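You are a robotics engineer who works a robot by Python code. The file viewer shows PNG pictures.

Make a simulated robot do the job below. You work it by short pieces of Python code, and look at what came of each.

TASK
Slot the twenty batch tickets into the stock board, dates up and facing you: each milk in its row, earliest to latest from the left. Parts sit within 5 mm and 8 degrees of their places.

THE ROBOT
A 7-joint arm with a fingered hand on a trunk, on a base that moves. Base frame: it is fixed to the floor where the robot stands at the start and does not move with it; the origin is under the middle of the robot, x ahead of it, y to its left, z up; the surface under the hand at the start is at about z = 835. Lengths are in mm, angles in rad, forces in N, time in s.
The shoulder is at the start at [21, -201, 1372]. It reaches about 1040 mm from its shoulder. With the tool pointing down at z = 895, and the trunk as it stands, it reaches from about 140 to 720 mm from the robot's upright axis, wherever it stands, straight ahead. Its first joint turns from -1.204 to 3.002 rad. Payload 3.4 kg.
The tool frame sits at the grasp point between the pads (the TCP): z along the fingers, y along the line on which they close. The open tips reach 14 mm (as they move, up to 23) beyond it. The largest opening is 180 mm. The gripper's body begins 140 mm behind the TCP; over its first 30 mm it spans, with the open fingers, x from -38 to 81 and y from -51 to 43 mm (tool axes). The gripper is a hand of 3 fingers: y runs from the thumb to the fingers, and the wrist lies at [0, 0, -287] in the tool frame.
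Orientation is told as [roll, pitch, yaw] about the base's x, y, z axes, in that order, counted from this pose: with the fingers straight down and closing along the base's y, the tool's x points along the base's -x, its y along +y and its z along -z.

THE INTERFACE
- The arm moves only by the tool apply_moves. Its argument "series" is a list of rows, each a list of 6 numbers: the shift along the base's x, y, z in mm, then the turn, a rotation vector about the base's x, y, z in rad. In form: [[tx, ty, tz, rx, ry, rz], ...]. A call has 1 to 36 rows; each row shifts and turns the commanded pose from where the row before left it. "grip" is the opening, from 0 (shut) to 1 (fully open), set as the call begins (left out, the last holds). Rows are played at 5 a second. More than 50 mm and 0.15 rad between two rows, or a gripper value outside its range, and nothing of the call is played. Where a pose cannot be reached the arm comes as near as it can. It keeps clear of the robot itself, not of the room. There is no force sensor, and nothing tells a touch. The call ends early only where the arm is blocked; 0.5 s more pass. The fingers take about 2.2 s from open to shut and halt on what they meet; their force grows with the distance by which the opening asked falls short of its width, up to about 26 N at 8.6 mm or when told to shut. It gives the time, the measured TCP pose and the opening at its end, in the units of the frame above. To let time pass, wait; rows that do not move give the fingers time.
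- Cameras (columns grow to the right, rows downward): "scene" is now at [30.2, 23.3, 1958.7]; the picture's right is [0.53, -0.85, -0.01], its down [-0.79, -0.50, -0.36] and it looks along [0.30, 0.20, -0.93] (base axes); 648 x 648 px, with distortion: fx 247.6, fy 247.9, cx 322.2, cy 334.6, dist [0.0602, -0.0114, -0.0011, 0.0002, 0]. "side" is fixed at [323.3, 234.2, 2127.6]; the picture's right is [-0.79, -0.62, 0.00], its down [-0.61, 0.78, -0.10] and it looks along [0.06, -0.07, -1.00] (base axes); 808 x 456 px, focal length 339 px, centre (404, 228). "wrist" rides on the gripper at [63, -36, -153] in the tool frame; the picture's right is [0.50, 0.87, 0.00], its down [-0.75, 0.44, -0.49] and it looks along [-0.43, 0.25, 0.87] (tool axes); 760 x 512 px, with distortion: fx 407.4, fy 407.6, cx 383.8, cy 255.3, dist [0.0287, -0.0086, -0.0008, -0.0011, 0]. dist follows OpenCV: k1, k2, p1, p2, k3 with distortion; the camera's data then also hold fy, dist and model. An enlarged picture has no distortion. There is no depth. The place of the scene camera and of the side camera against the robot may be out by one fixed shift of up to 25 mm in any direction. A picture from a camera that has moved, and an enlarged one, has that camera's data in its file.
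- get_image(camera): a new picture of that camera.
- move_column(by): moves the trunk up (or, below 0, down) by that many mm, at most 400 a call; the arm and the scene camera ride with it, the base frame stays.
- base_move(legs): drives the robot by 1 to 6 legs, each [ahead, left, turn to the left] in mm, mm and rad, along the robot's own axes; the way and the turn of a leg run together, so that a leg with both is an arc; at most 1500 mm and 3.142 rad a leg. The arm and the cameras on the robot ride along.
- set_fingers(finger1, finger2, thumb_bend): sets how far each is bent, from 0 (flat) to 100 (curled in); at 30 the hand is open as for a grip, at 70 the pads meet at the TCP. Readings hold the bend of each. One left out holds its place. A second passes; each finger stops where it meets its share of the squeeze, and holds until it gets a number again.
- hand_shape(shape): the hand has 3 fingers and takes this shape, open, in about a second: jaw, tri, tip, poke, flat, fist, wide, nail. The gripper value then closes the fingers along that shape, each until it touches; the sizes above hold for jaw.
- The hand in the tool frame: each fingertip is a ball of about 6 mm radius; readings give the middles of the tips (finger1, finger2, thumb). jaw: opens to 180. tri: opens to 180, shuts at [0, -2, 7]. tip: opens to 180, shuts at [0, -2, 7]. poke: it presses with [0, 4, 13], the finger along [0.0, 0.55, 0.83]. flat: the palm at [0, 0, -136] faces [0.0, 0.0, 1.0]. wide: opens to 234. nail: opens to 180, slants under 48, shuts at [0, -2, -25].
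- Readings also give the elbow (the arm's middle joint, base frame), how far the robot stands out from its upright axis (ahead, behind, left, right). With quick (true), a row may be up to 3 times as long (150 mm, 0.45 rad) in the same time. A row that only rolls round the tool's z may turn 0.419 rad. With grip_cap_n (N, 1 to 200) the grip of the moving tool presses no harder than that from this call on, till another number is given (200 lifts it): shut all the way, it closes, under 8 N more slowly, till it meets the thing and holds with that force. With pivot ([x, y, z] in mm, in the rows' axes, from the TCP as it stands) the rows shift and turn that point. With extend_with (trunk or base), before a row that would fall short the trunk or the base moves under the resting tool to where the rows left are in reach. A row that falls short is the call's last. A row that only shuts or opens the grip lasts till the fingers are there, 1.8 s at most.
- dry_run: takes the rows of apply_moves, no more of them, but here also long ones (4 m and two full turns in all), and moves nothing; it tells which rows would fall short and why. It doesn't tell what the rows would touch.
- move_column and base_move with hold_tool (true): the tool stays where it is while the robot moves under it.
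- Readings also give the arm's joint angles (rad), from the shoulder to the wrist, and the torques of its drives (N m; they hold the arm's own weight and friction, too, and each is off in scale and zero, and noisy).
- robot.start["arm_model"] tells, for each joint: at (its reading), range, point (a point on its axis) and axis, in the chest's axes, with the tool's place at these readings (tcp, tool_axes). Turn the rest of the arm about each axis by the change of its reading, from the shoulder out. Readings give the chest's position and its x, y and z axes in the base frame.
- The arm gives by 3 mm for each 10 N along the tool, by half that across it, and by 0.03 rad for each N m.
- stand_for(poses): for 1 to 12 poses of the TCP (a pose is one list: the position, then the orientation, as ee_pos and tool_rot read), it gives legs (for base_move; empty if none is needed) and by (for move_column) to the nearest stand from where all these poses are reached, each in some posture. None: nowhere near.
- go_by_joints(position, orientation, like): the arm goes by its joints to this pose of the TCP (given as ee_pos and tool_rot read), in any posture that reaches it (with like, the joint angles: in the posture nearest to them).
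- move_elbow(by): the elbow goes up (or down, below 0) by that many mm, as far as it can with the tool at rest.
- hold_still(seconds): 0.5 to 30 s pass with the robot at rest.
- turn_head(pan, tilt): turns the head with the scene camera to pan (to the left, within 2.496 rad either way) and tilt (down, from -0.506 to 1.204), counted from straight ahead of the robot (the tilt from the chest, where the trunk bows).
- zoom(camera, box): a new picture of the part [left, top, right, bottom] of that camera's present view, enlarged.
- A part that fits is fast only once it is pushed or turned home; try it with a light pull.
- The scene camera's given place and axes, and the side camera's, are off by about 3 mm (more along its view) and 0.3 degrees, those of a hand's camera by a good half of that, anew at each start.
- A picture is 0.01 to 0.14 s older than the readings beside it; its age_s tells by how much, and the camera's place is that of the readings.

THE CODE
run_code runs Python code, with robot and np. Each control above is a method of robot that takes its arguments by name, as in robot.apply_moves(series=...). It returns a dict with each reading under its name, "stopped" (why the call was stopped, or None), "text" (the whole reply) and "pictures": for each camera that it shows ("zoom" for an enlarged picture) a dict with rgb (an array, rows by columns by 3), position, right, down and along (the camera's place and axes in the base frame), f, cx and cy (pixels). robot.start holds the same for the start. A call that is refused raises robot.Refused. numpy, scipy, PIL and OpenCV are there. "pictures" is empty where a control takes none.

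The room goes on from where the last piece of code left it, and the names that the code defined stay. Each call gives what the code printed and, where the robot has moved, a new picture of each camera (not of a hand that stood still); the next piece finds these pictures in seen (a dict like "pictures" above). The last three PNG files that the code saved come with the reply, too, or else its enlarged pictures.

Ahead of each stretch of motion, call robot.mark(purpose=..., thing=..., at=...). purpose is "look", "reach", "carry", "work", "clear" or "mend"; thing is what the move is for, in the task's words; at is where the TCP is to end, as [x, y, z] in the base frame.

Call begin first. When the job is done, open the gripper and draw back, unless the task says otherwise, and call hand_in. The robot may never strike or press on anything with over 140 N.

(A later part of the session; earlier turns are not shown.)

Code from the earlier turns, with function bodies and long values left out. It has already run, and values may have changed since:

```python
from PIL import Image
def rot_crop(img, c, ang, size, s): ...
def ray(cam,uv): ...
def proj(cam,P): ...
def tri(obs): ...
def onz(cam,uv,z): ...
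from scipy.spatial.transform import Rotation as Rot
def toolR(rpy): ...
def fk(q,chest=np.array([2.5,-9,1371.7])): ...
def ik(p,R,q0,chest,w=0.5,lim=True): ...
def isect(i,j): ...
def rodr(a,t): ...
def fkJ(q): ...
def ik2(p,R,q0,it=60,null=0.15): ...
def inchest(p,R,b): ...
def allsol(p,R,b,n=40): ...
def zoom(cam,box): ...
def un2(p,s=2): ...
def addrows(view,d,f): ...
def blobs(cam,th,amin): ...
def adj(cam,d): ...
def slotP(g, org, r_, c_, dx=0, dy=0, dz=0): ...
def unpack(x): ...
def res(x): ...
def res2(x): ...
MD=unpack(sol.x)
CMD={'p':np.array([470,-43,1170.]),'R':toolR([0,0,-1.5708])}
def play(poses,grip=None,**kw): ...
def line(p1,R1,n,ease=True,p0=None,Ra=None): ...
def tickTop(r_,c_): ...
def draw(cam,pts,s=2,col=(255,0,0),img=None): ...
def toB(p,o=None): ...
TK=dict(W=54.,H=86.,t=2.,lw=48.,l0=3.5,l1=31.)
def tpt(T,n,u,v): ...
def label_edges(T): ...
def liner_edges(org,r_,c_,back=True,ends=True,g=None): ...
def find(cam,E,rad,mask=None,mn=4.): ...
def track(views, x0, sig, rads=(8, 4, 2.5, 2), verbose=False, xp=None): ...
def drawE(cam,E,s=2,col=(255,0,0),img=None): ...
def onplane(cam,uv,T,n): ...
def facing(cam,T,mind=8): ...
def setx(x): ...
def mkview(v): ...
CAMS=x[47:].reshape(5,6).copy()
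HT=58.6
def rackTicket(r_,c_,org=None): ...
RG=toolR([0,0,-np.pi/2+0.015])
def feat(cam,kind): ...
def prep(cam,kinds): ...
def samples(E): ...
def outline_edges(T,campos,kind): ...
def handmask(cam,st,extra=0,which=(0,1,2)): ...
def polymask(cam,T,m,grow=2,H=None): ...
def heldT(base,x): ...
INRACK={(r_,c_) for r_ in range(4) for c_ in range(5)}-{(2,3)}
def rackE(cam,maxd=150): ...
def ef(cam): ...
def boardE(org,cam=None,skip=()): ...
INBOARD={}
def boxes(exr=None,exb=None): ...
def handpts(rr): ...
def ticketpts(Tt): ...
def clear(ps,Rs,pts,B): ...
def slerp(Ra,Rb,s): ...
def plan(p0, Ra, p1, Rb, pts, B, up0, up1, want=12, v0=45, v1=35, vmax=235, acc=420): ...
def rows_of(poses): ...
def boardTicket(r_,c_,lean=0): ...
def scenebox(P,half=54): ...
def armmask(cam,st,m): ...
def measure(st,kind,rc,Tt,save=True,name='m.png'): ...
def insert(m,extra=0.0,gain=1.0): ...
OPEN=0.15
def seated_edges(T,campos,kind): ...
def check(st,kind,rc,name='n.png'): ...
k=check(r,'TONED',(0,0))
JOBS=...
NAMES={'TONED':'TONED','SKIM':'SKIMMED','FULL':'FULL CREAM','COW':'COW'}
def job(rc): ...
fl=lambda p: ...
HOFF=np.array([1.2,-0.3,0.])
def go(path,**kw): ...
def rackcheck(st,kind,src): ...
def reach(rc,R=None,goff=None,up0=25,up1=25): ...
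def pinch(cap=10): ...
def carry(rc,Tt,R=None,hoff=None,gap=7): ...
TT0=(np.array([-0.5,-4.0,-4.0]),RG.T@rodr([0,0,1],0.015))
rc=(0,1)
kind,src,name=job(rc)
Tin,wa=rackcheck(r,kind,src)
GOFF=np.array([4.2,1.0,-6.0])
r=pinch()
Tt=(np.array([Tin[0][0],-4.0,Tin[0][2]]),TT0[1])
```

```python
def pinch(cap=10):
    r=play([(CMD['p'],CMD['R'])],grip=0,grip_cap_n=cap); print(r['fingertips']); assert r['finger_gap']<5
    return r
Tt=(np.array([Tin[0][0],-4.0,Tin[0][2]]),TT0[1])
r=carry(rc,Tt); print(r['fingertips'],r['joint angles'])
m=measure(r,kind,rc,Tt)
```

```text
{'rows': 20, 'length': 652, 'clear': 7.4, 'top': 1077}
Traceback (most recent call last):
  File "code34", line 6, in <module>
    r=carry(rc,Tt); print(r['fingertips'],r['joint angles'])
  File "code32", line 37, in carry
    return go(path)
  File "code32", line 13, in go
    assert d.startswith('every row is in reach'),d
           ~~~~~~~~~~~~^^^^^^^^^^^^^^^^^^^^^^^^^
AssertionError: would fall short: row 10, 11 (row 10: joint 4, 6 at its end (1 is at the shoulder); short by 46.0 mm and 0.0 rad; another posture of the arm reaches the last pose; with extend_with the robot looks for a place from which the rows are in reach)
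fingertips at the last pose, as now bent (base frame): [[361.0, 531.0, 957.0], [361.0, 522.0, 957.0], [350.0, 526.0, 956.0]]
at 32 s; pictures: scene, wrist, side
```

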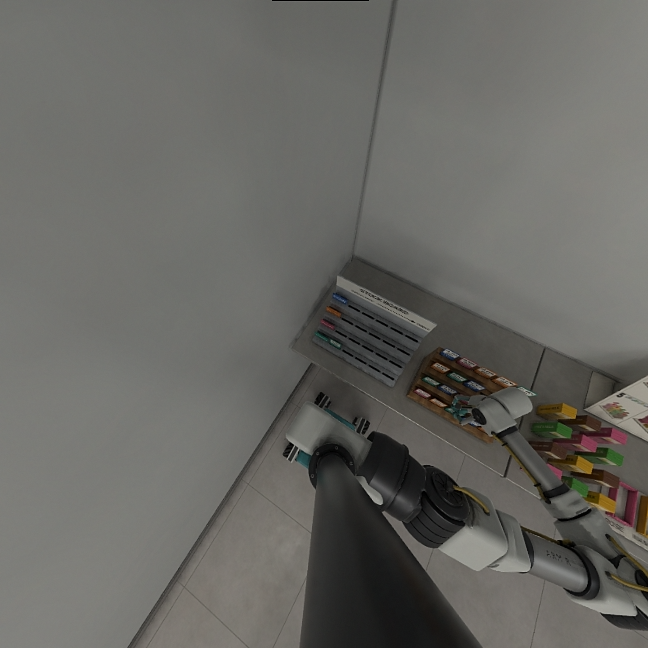

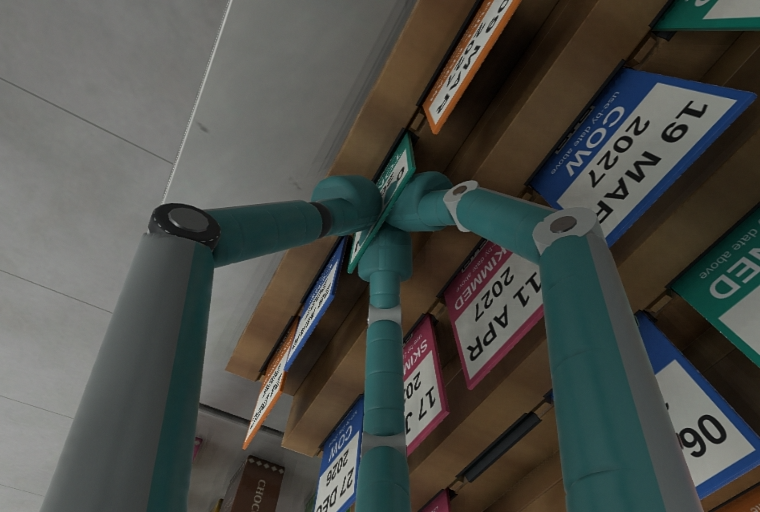

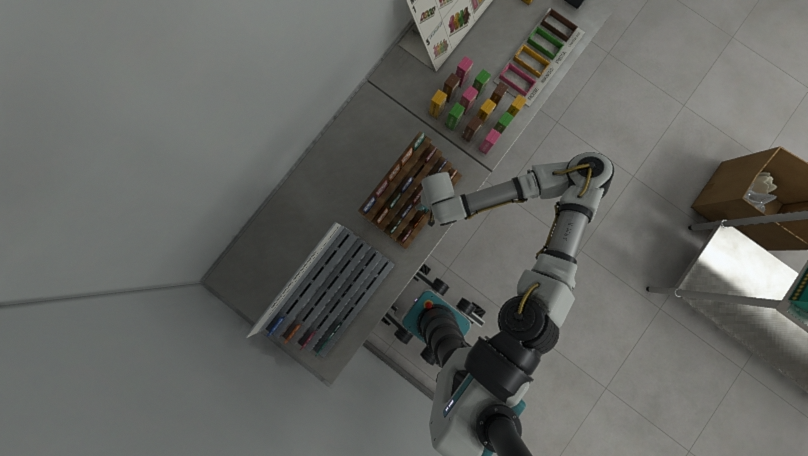

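```python
RT20=rodr([0,1,0],-0.33)@RG
def tour(pts,sh):
    P=[(np.array(p,float)+sh,R) for p,R in pts]
    return robot.dry_run(series=rows_of(P))['text'].split('\n')[0]
tA=[((360,40,1060),RG),((360,175,1060),RG),((360,175,926),RG),((360,175,1060),RG),((358,250,1060),RG),((358,322,1050),RG),((358,322,926),RG),((358,322,1050),RG),((358,596,1000),RG),((460,596,1100),RG),((460,322,1110),RG),((410,200,1100),RG),((520,-96,1170),RG),((520,-96,1046),RG)]
tB=[((360,40,1060),RG),((360,-28,1000),RT20),((360,-28,926),RT20),((360,-28,1060),RT20),((420,108,1110),RT20),((470,200,1130),RT20),((510,322,1120),RT20),((510,596,1120),RT20),((510,596,1046),RT20),((500,400,1120),RT20),((412,108,1000),RT20),((412,108,966),RT20),((412,108,1100),RT20),((515,175,1150),RT20)]
for sh in [(0,0,-60),(50,0,0),(80,0,0),(110,0,0),(50,0,-60),(80,0,-60),(110,0,-60)]:
    print(sh,'|',tour(tA,np.array(sh))[:150],'|',tour(tB,np.array(sh))[:150])
```

```text
(0, 0, -60) | every row is in reach | would fall short: row 8, 9, 10, 11 (row 8: joint 1, 2 at its end (1 is at the shoulder); short by 257.0 mm and 0.0 rad; another posture of the arm rea
(50, 0, 0) | every row is in reach | every row is in reach
(80, 0, 0) | every row is in reach | every row is in reach
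(110, 0, 0) | every row is in reach | every row is in reach
(50, 0, -60) | every row is in reach | every row is in reach
(80, 0, -60) | every row is in reach | every row is in reach
(110, 0, -60) | every row is in reach | every row is in reach
at 32 s; pictures: scene, wrist, side
```

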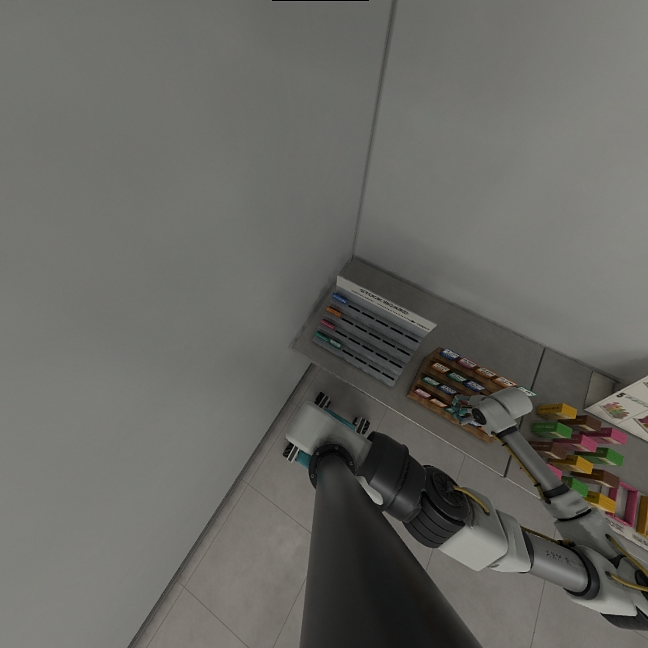

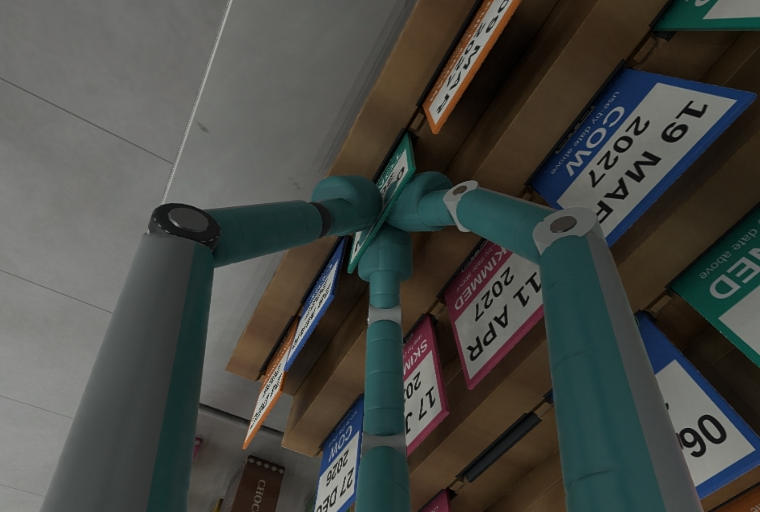

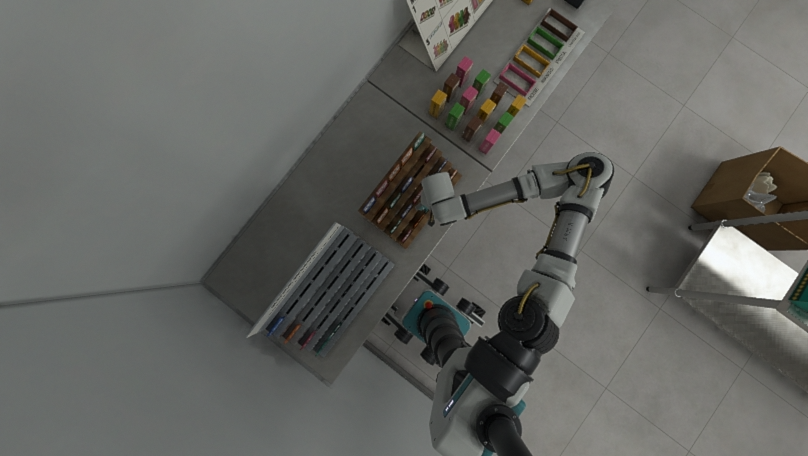

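```python
p0=CMD['p'].copy()
robot.mark(purpose='carry',thing=name,at=fl(slotP(MD['g'],MD['board'],0,1)+[4,0,56]))
r=go([(p0+[max(dz-40,0)*0.1,0,dz],RG) for dz in (5,16,30,48,70,90,102,106)]); print(r['joint angles'])
r0=r
r=robot.base_move(legs=[[-90,0,0]],hold_tool=True); print(r['text'])
```

```text
t 34.3 cmd [ 366.5   40.  1032.2] err [-1.5 -0.2  0.2] [-0.     0.007  0.001] gap 0.0 stopped None
[0.939, 1.482, -1.086, 2.41, 1.424, -1.518, 0.913]
clock: 36.9
ee_pos: [367.2, 38.4, 1033.3]
tool_rot: [0.004, 0.001, -1.553]
finger_gap: 0.0
shape: jaw
bend: [70.0, 70.0, 70.0]
fingertips: [[3.7, 4.2, 7.5], [-3.9, 4.2, 6.5], [0.8, -5.3, 7.2]]
joint angles: [1.035, 1.265, -1.105, 2.15, 1.405, -1.614, 0.836]
joint torques: [13.17, 9.54, 6.78, 2.21, -0.73, 0.17, 0.05]
elbow: [54.3, -155.1, 1314.3]
trunk travel left (down, up): [-479.0, 63.0]
robot x, y, heading: [-99.4, 399.3, 0.01]
stands out: [514.0, 276.0, 250.0, 645.0]
chest position: [-96.1, 393.6, 1372.4]
chest axes: [[1.0, 0.0088, -0.0041], [-0.0088, 0.9999, 0.0055], [0.0041, -0.0054, 1.0]]
head pan, tilt: [0.562, 1.201]
at 37 s; pictures: scene, wrist, side
```

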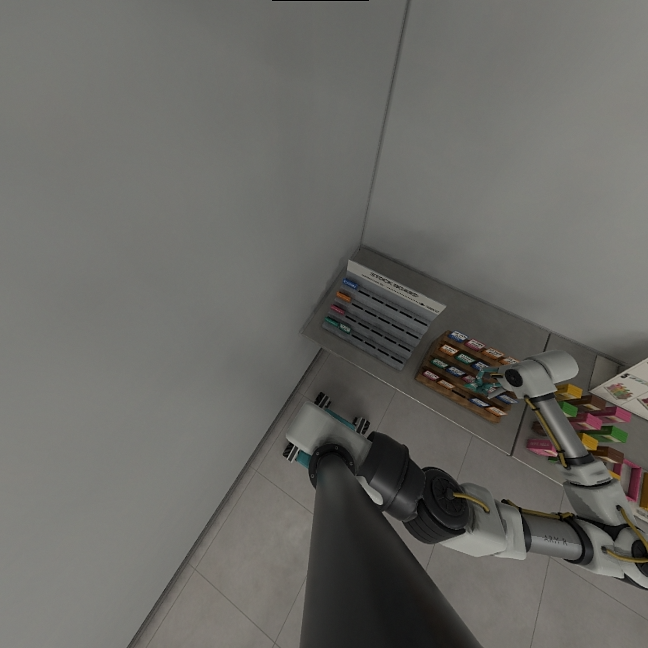

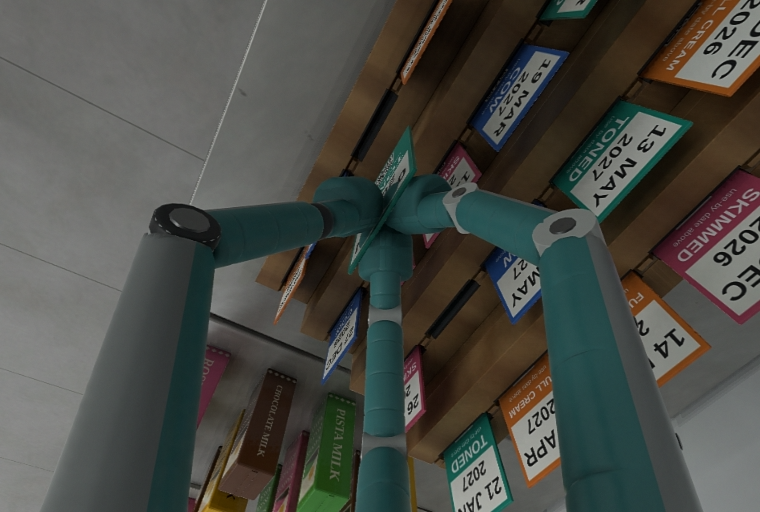

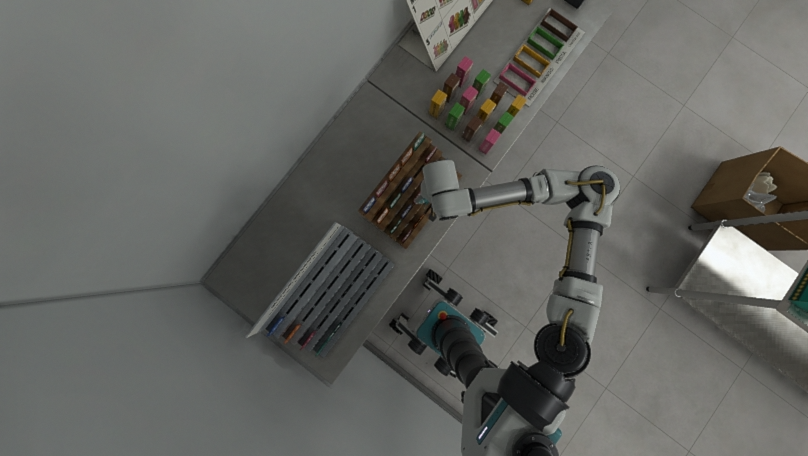

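```python
SC0=seen['scene']
print(robot.dry_run(series=[[0,0,0,0,0,0]])['text'])
print([ (np.array(r['ee_pos'])+toolR(r['tool_rot'])@np.array(t)).round(1) for t in r['fingertips']])
Tin,wa=rackcheck(r,kind,(0,1)); print('pred',(toolR(r['tool_rot']).T@(rackTicket(0,1)[0]-r['ee_pos'])).round(1))
s=prep(zoom('scene',[315,255,455,395]),('dark',)); Es=boardE(MD['board'],skip=INBOARD)
xs,is_,_=track([(lambda x:adj(s,x),lambda x:Es,None)],CAMS[3],[3]*3+[.002]*3,rads=(7,4,2)); print(xs,CAMS[3],is_)
Image.fromarray(drawE(adj(s,xs),Es)).save('a.png')
```

```text
every row is in reach
fingertips at the last pose, as now bent (base frame): [[371.0, 44.0, 1027.0], [371.0, 36.0, 1027.0], [362.0, 40.0, 1027.0]]
[array([ 371.4,   42.2, 1025.8]), array([ 371.5,   34.6, 1026.8]), array([ 361.9,   39.1, 1026.1])]
at rack: ticket top in tool [ 68.7 -11.2 102.3] [246] 246 0.2
pred [ 68.6 -11.2 102.6]
[-11.934  12.153   7.994   0.001  -0.001  -0.005] [-12.001  12.247   7.834   0.001  -0.001  -0.004] {'n': [390], 'inl': 390, 'med': 0.1, 'sd': array([1.564, 1.692, 0.647, 0.001, 0.001, 0.001])}
at 37 s; pictures: scene, wrist, side, a.png
```

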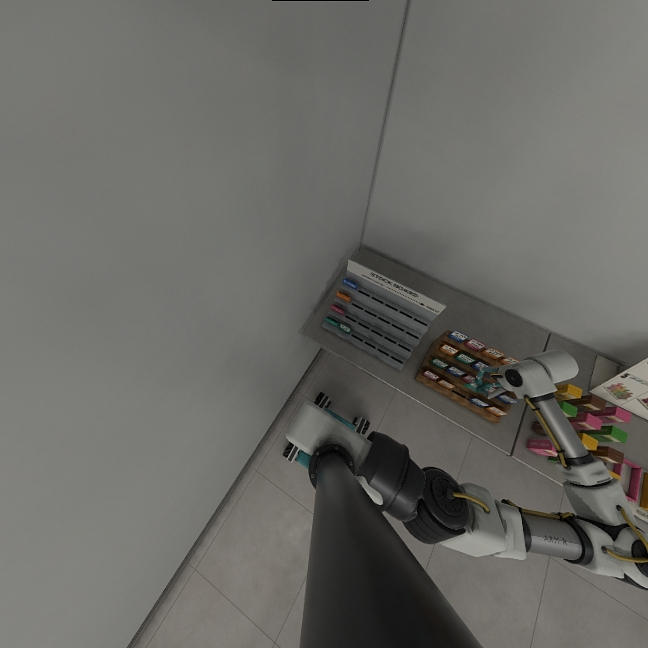

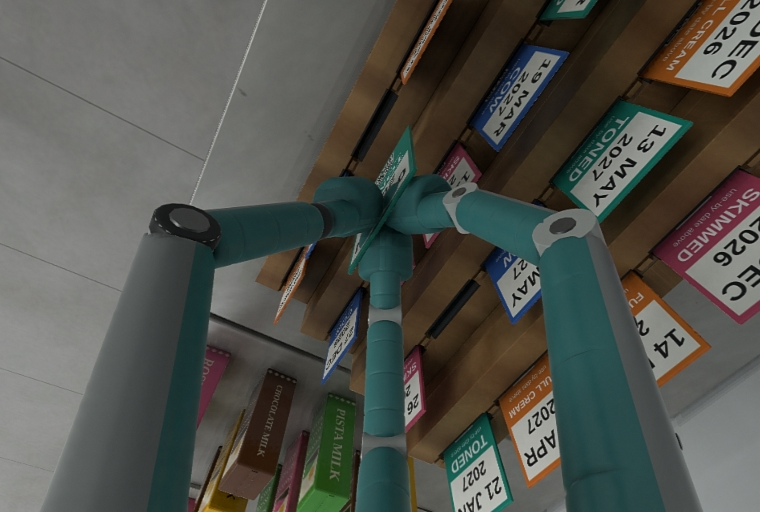

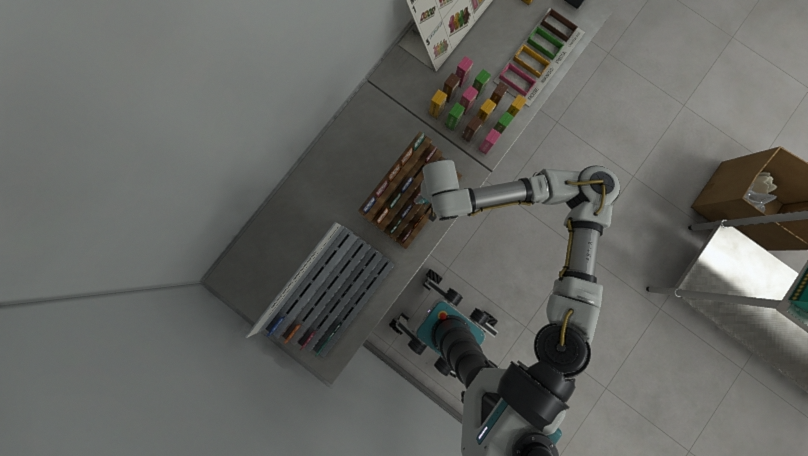

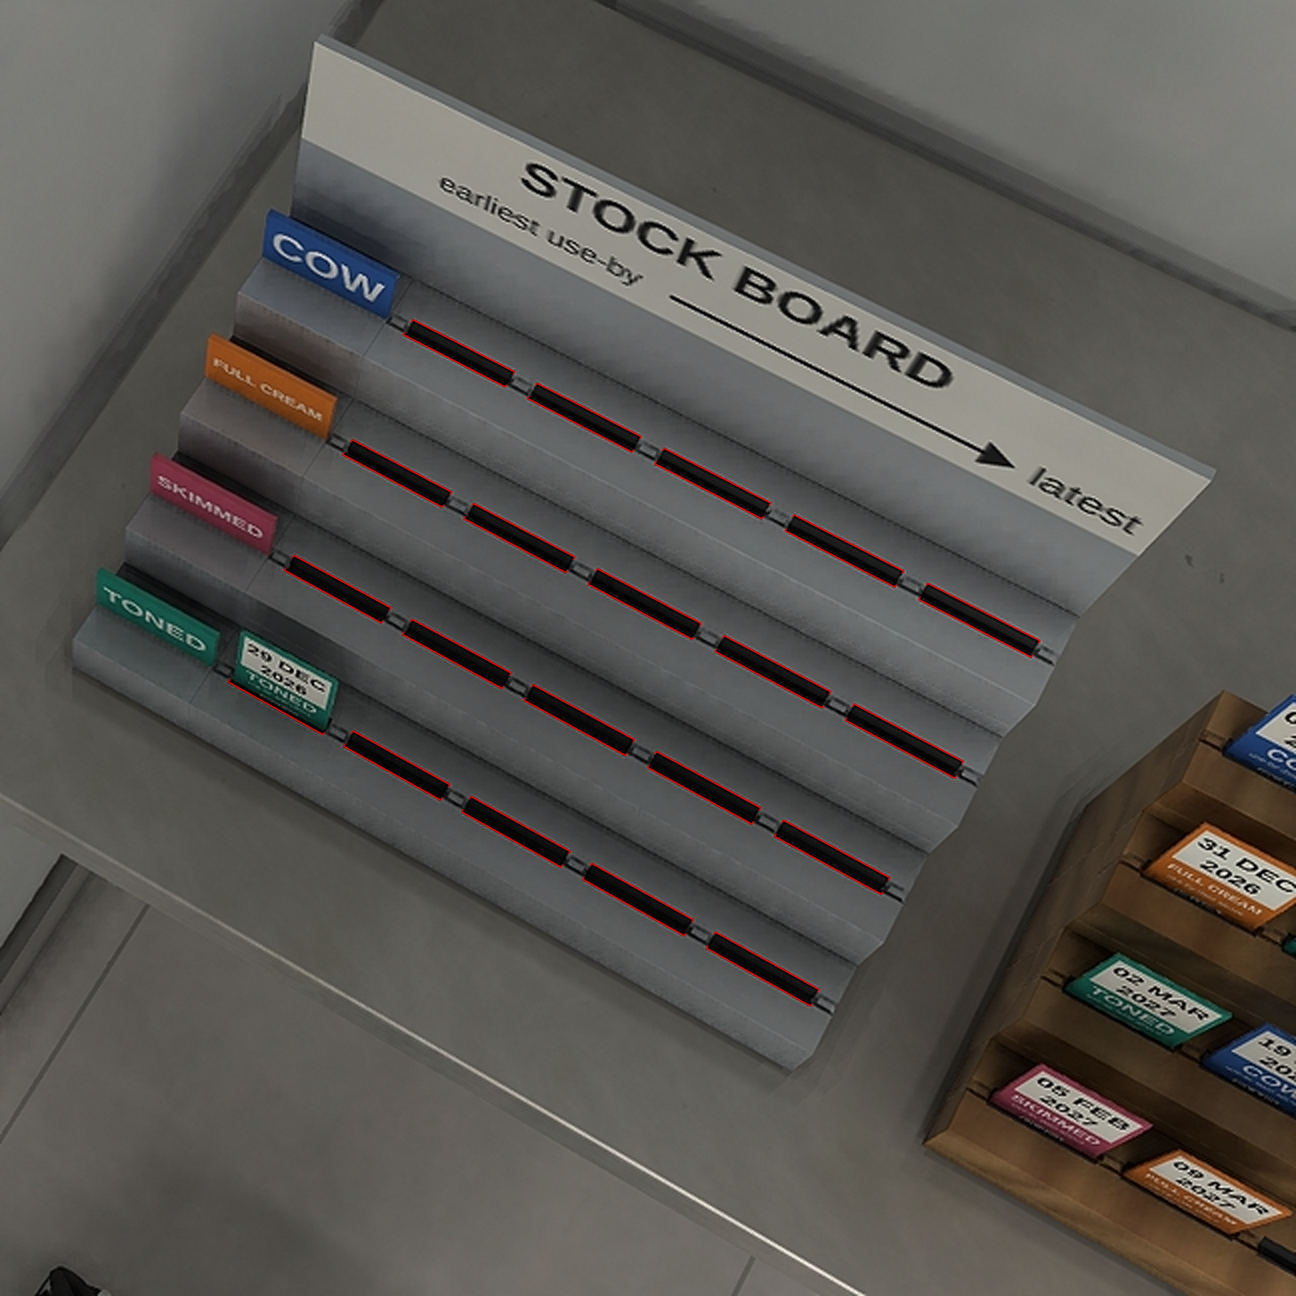

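```python
CMD['p']=np.array([367,39.8,1033.8])
hov=slotP(MD['g'],MD['board'],*rc)+[0,0,7]-RG@tpt(Tt,0,0,86)+HOFF
path,inf=plan(CMD['p'],CMD['R'],hov,RG,np.vstack([handpts(8),ticketpts(Tt)]),boxes(),0,9); print(inf)
print(np.array([p for p,_ in path]).round(0).tolist())
assert inf['clear']>5
r=go(path); print(r['fingertips'],r['joint angles'])
m=measure(r,kind,rc,Tt)
```

```text
{'rows': 15, 'length': 535, 'clear': 17.2, 'top': 1068}
[[367.0, 42.0, 1043.0], [367.0, 60.0, 1060.0], [366.0, 96.0, 1068.0], [365.0, 142.0, 1066.0], [364.0, 188.0, 1061.0], [363.0, 235.0, 1055.0], [362.0, 281.0, 1050.0], [361.0, 328.0, 1045.0], [360.0, 374.0, 1038.0], [359.0, 420.0, 1030.0], [358.0, 465.0, 1019.0], [357.0, 501.0, 1004.0], [356.0, 522.0, 986.0], [356.0, 526.0, 971.0], [356.0, 526.0, 964.0]]
t 40.5 cmd [356.3 526.  964. ] err [-0.6  0.6  0. ] [-0.001 -0.004  0.003] gap 0.0 stopped None
[[3.7, 4.2, 7.5], [-3.9, 4.2, 6.5], [0.8, -5.3, 7.2]] [1.19, 0.171, -1.508, 1.834, 1.199, -1.665, 1.623]
wrist [-0.1 -0.7  0.8] [-0.    -0.001  0.001] [185, 42] 216 0.2 | scene [-11.4  12.3   7.9] [132] 132 0.16 | ticket [52, 59] 111 0.19
bottom off [ 5.9 -0.  10. ] rot deg [-0.4 -2.8  0.1] in hand [ 1.4 -3.  -3.3]
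at 40 s; pictures: scene, wrist, side, m.png
```

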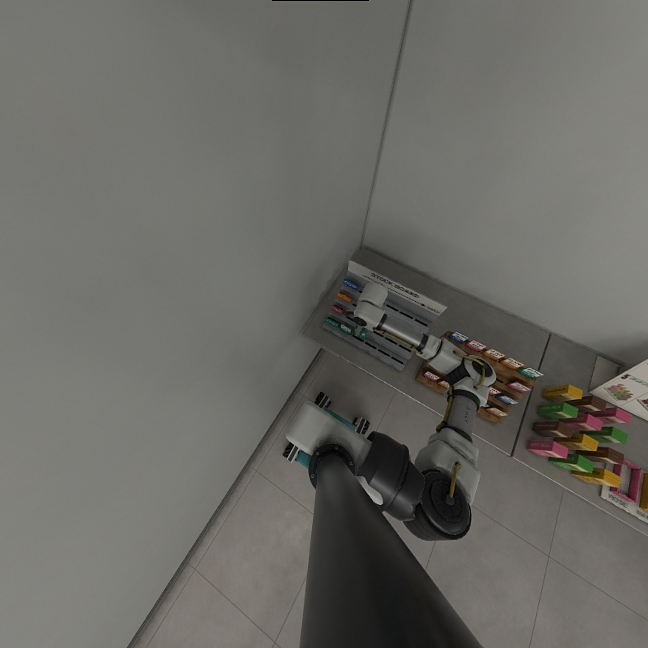

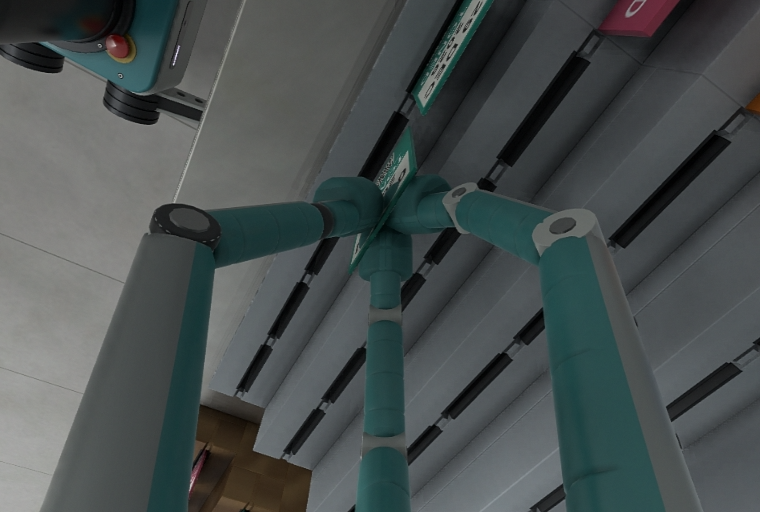

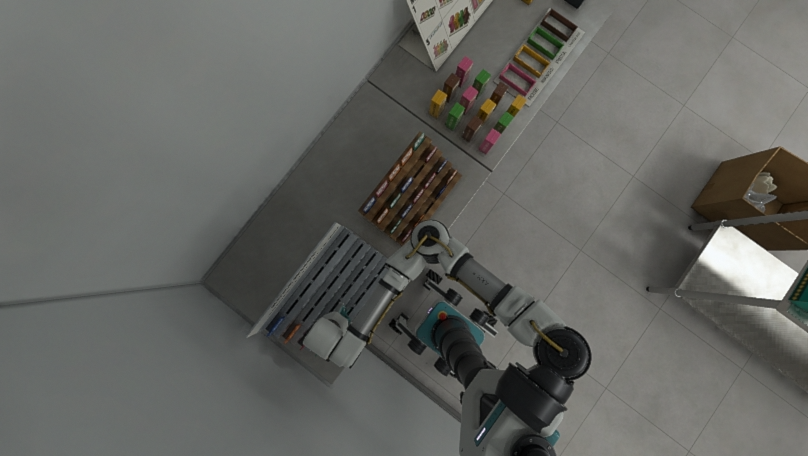

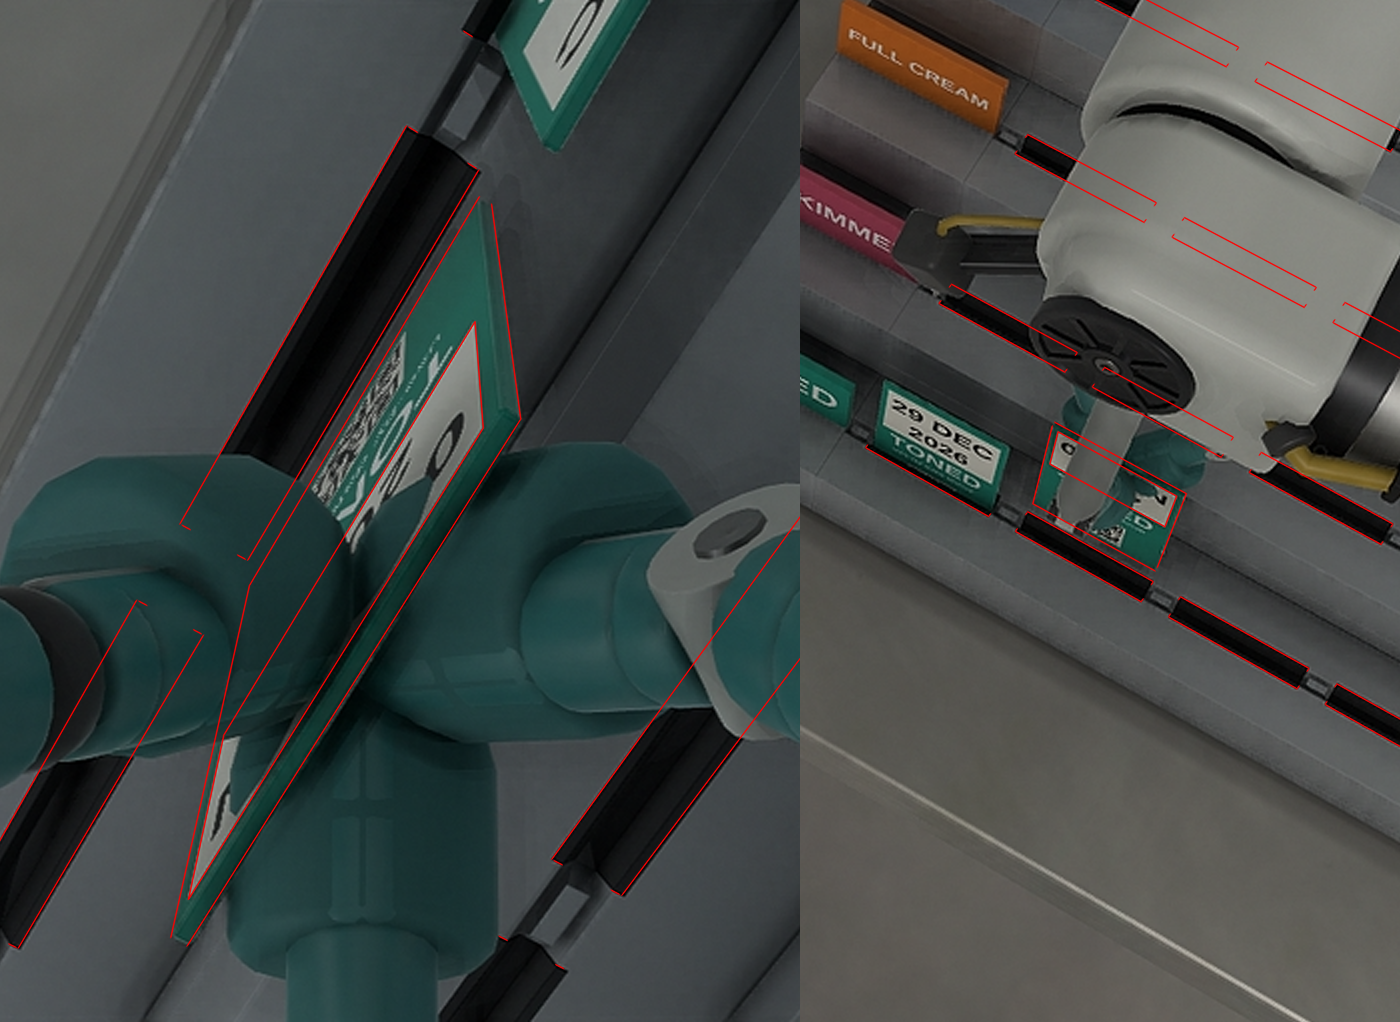

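```python
def insert(m,extra=-0.3,gain=1.0,rgain=(1,1,1)):
    RB=rodr([0,0,1],MD['board'][3]); dR=Rot.from_rotvec(-m['rv']*np.array(rgain)).as_matrix(); p0,Ra=CMD['p'].copy(),CMD['R'].copy()
    bot=p0+(tpt(m['T'],0,0,86)-m['T'][0])+Ra@m['Tin'][0]
    p1=bot-RB@np.r_[m['off'][:2]*gain,0]+dR@(p0-bot); R1=dR@Ra
    h=m['off'][2]; D=h+(86-HT)+extra
    if np.linalg.norm(m['off'][:2])>2.5 or np.linalg.norm(m['rv'])>0.025: zs=[.1*h,.3*h,.55*h,.8*h,h+2,h+8,h+15,D-4.5,D-.8,D]; fs=[.35,.85,1,1,1,1,1,1,1,1]
    else: zs=[0.2*h,0.55*h,h+1,h+7,h+15,D-4.5,D-.8,D]; fs=[0.7,1,1,1,1,1,1,1]
    return play([(p0+(p1-p0)*f-[0,0,z],slerp(Ra,R1,[f])[0]) for z,f in zip(zs,fs)])
def release(rc,op=None):
    kind,src,name=job(rc)
    robot.mark(purpose='clear',thing=name,at=fl(CMD['p']))
    r=play([(CMD['p'],CMD['R'])],grip=OPEN if op is None else op)
    k=check(r,kind,rc); INBOARD[rc]=dict(T=k['T'],kind=kind); return r,k
r=insert(m); print(r['fingertips'])
g=robot.get_image(camera='wrist')['pictures']['wrist']; Image.fromarray(g['rgb']).save('a.png')
assert r['stopped'] is None and np.linalg.norm(np.array(r['ee_pos'])-CMD['p'])<3
def heldcheck(st,kind,rc):
    return check(st,kind,rc,name='h.png')
k=heldcheck(r,kind,rc)
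assert np.abs(k['off']).max()<3.5 and k['it']['inl']>25
r,k=release(rc)
```

```text
t 43.1 cmd [354.4 525.3 926.9] err [ 1.6 -1.1  0.4] [-0.003 -0.007  0.003] gap 0.0 stopped None
[[3.8, 3.8, 6.2], [-3.9, 4.2, 6.5], [0.8, -5.3, 7.2]]
seated: top off [ 1.5 -2.7  0.5] rot deg [1.8 1.  0.1] [35] 35 0.14 | cam [165, 28] 186
t 44.5 cmd [354.4 525.3 926.9] err [-0.2 -0.9  0.4] [-0.003 -0.007  0.003] gap 28.0 stopped None
seated: top off [ 0.2 -0.8  0.3] rot deg [0.4 0.2 0.1] [59] 59 0.17 | cam [178, 32] 202
at 45 s; pictures: scene, wrist, side, a.png, h.png, n.png
```

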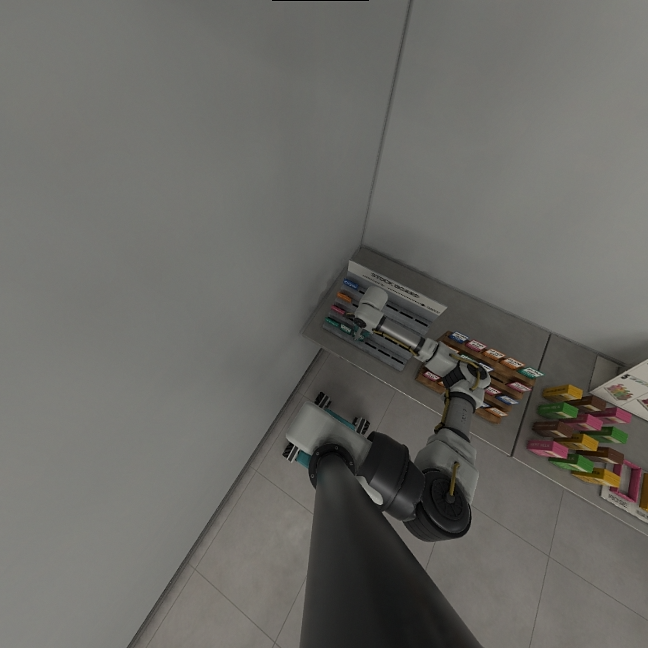

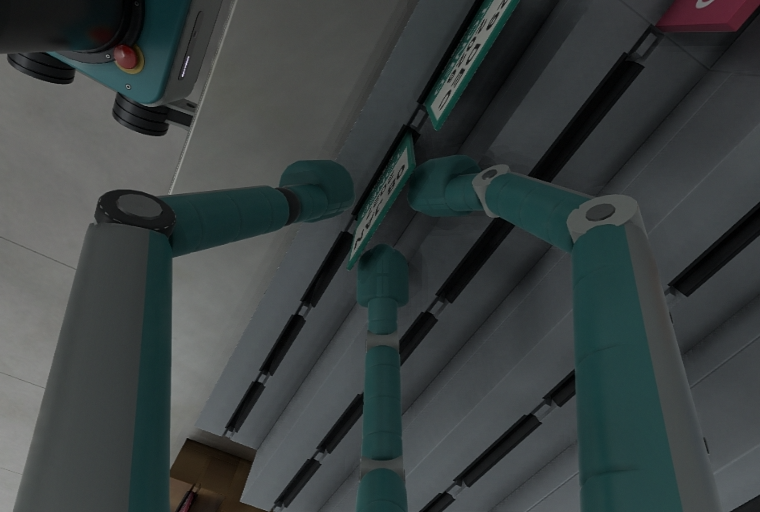

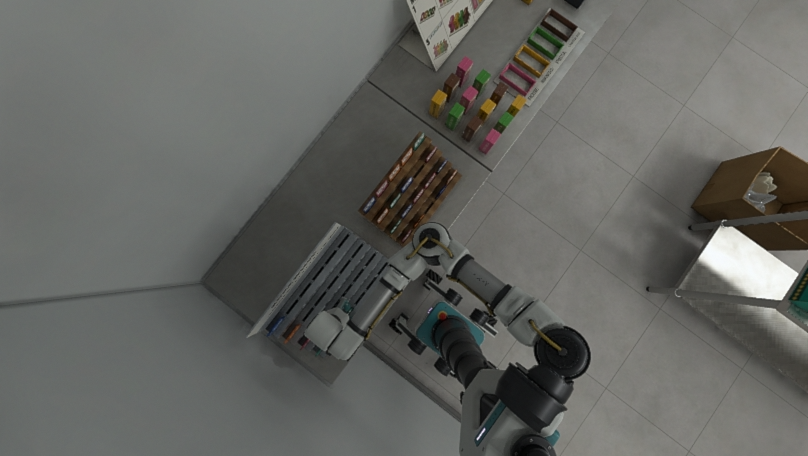

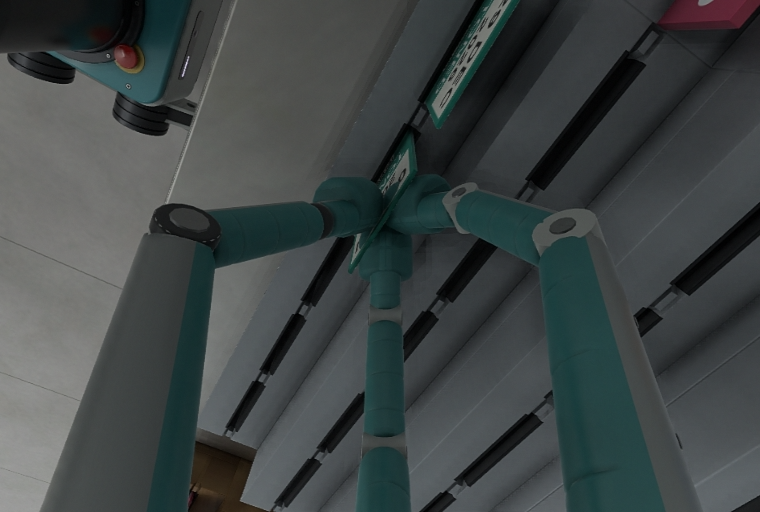

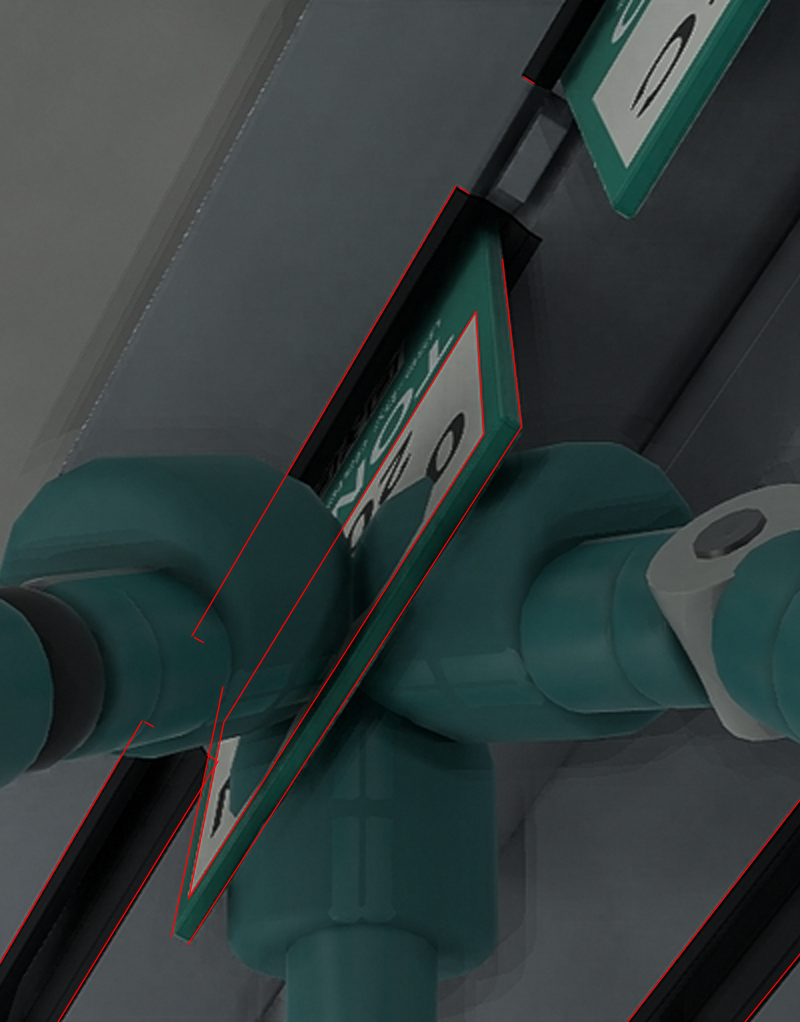

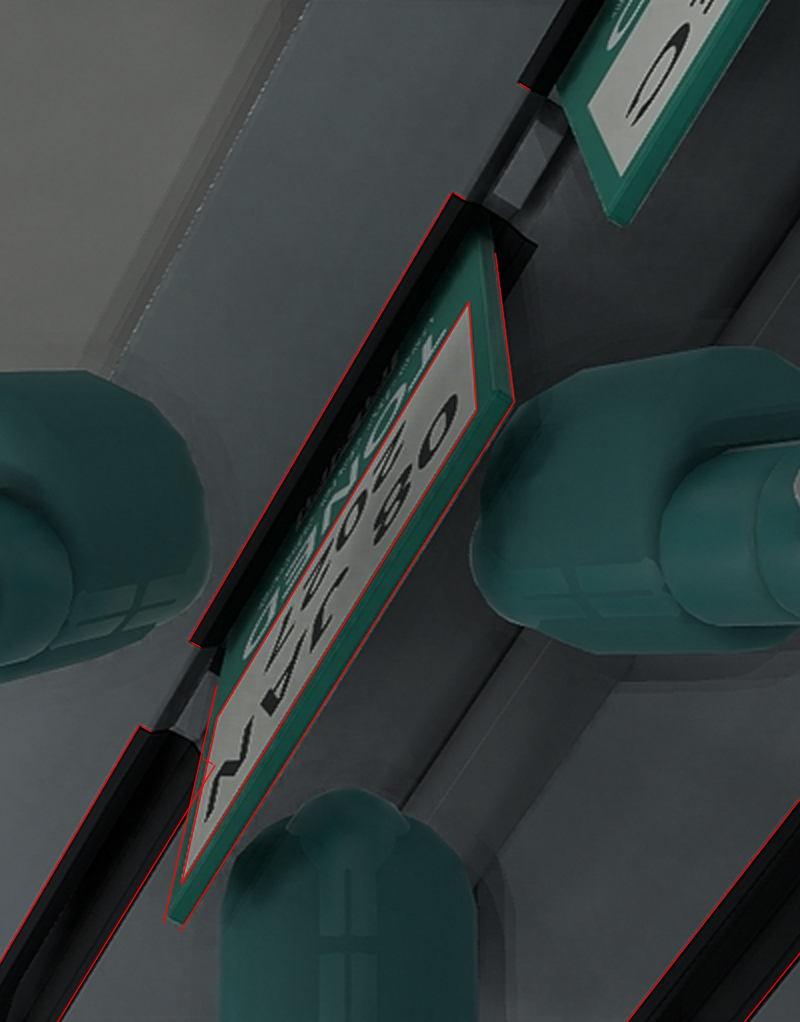

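```python
HOFF=np.array([0.3,-0.3,0.]); DP=-np.radians(1.2); HIST=[]; CUR={}
def good(m):
    it=m['it']; return it['inl']>=0.85*sum(it['n']) and it['inl']>=55 and it['med']<0.35 and m['iw']['inl']>=40 and m['iw']['med']<0.4
def cycle(rc):
    kind,src,name=job(rc); CUR.clear(); CUR.update(rc=rc)
    r=reach(rc)
    Tin,wa=rackcheck(r,kind,src); CUR.update(r=r,Tin=Tin)
    assert abs(Tin[0][0])<4 and abs(Tin[0][1]+4)<3.5 and -9<Tin[0][2]<0
    r=pinch()
    Tt=(np.array([Tin[0][0]+0.5,-3.5,Tin[0][2]-0.5]),RG.T@rodr([0,1,0],DP)@rackTicket(*src)[1]); CUR.update(r=r,Tt=Tt)
    Rh=rodr([0,0,1],MD['board'][3])@Tt[1].T
    r=carry(rc,Tt,R=Rh); CUR.update(r=r)
    m=measure(r,kind,rc,Tt); CUR.update(m=m); HIST.append((rc,MD['tk'][src][0],Tin[0],m['off'],m['rv'],m['Tin'][0]))
    assert good(m) and np.abs(m['off'][:2]).max()<8 and 3<m['off'][2]<13 and np.abs(m['rv']).max()<0.1
    r=insert(m); CUR.update(r=r)
    assert r['stopped'] is None and np.linalg.norm(np.array(r['ee_pos'])-CMD['p'])<3.5
    k=check(r,kind,rc,name='n.png')
    assert np.abs(k['off']).max()<4 and k['it']['inl']>22
    r,k=release(rc); CUR.update(r=r)
    assert np.abs(k['off']).max()<3.2 and k['it']['inl']>35
cycle((0,2))
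```

```text
batch ticket TONED 21 JAN 2027 {'rows': 22, 'length': 738, 'clear': 15.0, 'top': 1101}
t 50.2 cmd [ 522.5  -93.7 1044.7] err [-3.2  2.1  1.5] [-0.001 -0.004  0.001] gap 28.2 stopped None
at rack: ticket top in tool [-2.3 -2.6 -4.7] [68] 68 0.05
t 51.9 cmd [ 522.5  -93.7 1044.7] err [-3.2  2.   1.7] [-0.001 -0.004  0.001] gap 3.4 stopped None
[[6.4, 4.0, 8.3], [-4.0, 3.2, 8.0], [-0.7, -10.1, 6.8]]
{'rows': 20, 'length': 683, 'clear': 7.9, 'top': 1117}
t 56.8 cmd [355.9 460.1 960.1] err [-1.6  2.3  2. ] [-0.001 -0.001  0.002] gap 3.5 stopped None
wrist [-0.2 -1.9 -0.1] [ 0.    -0.002  0.001] [155, 42] 184 0.22 | scene [-12.   12.4   7.8] [167] 167 0.17 | ticket [59, 58] 117 0.15
bottom off [-2.1  1.4  8.4] rot deg [-0.2  0.4 -0.3] in hand [-0.2 -3.8 -4.6]
t 58.7 cmd [357.5 458.5 924.6] err [-0.8  1.5  2.5] [ 0.001 -0.001 -0.002] gap 3.5 stopped None
seated: top off [ 1.1 -0.5  0.3] rot deg [ 0.3  0.5 -0. ] [42] 42 0.11 | cam [139, 26] 159
t 60.1 cmd [357.5 458.5 924.6] err [0.4 0.4 1.1] [ 0.001 -0.001 -0.002] gap 26.1 stopped None
seated: top off [ 0.2 -1.  -0.7] rot deg [ 0.3  0.4 -1.1] [58] 57 0.16 | cam [143, 31] 166
at 60 s; pictures: scene, wrist, side, m.png, n.png
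```

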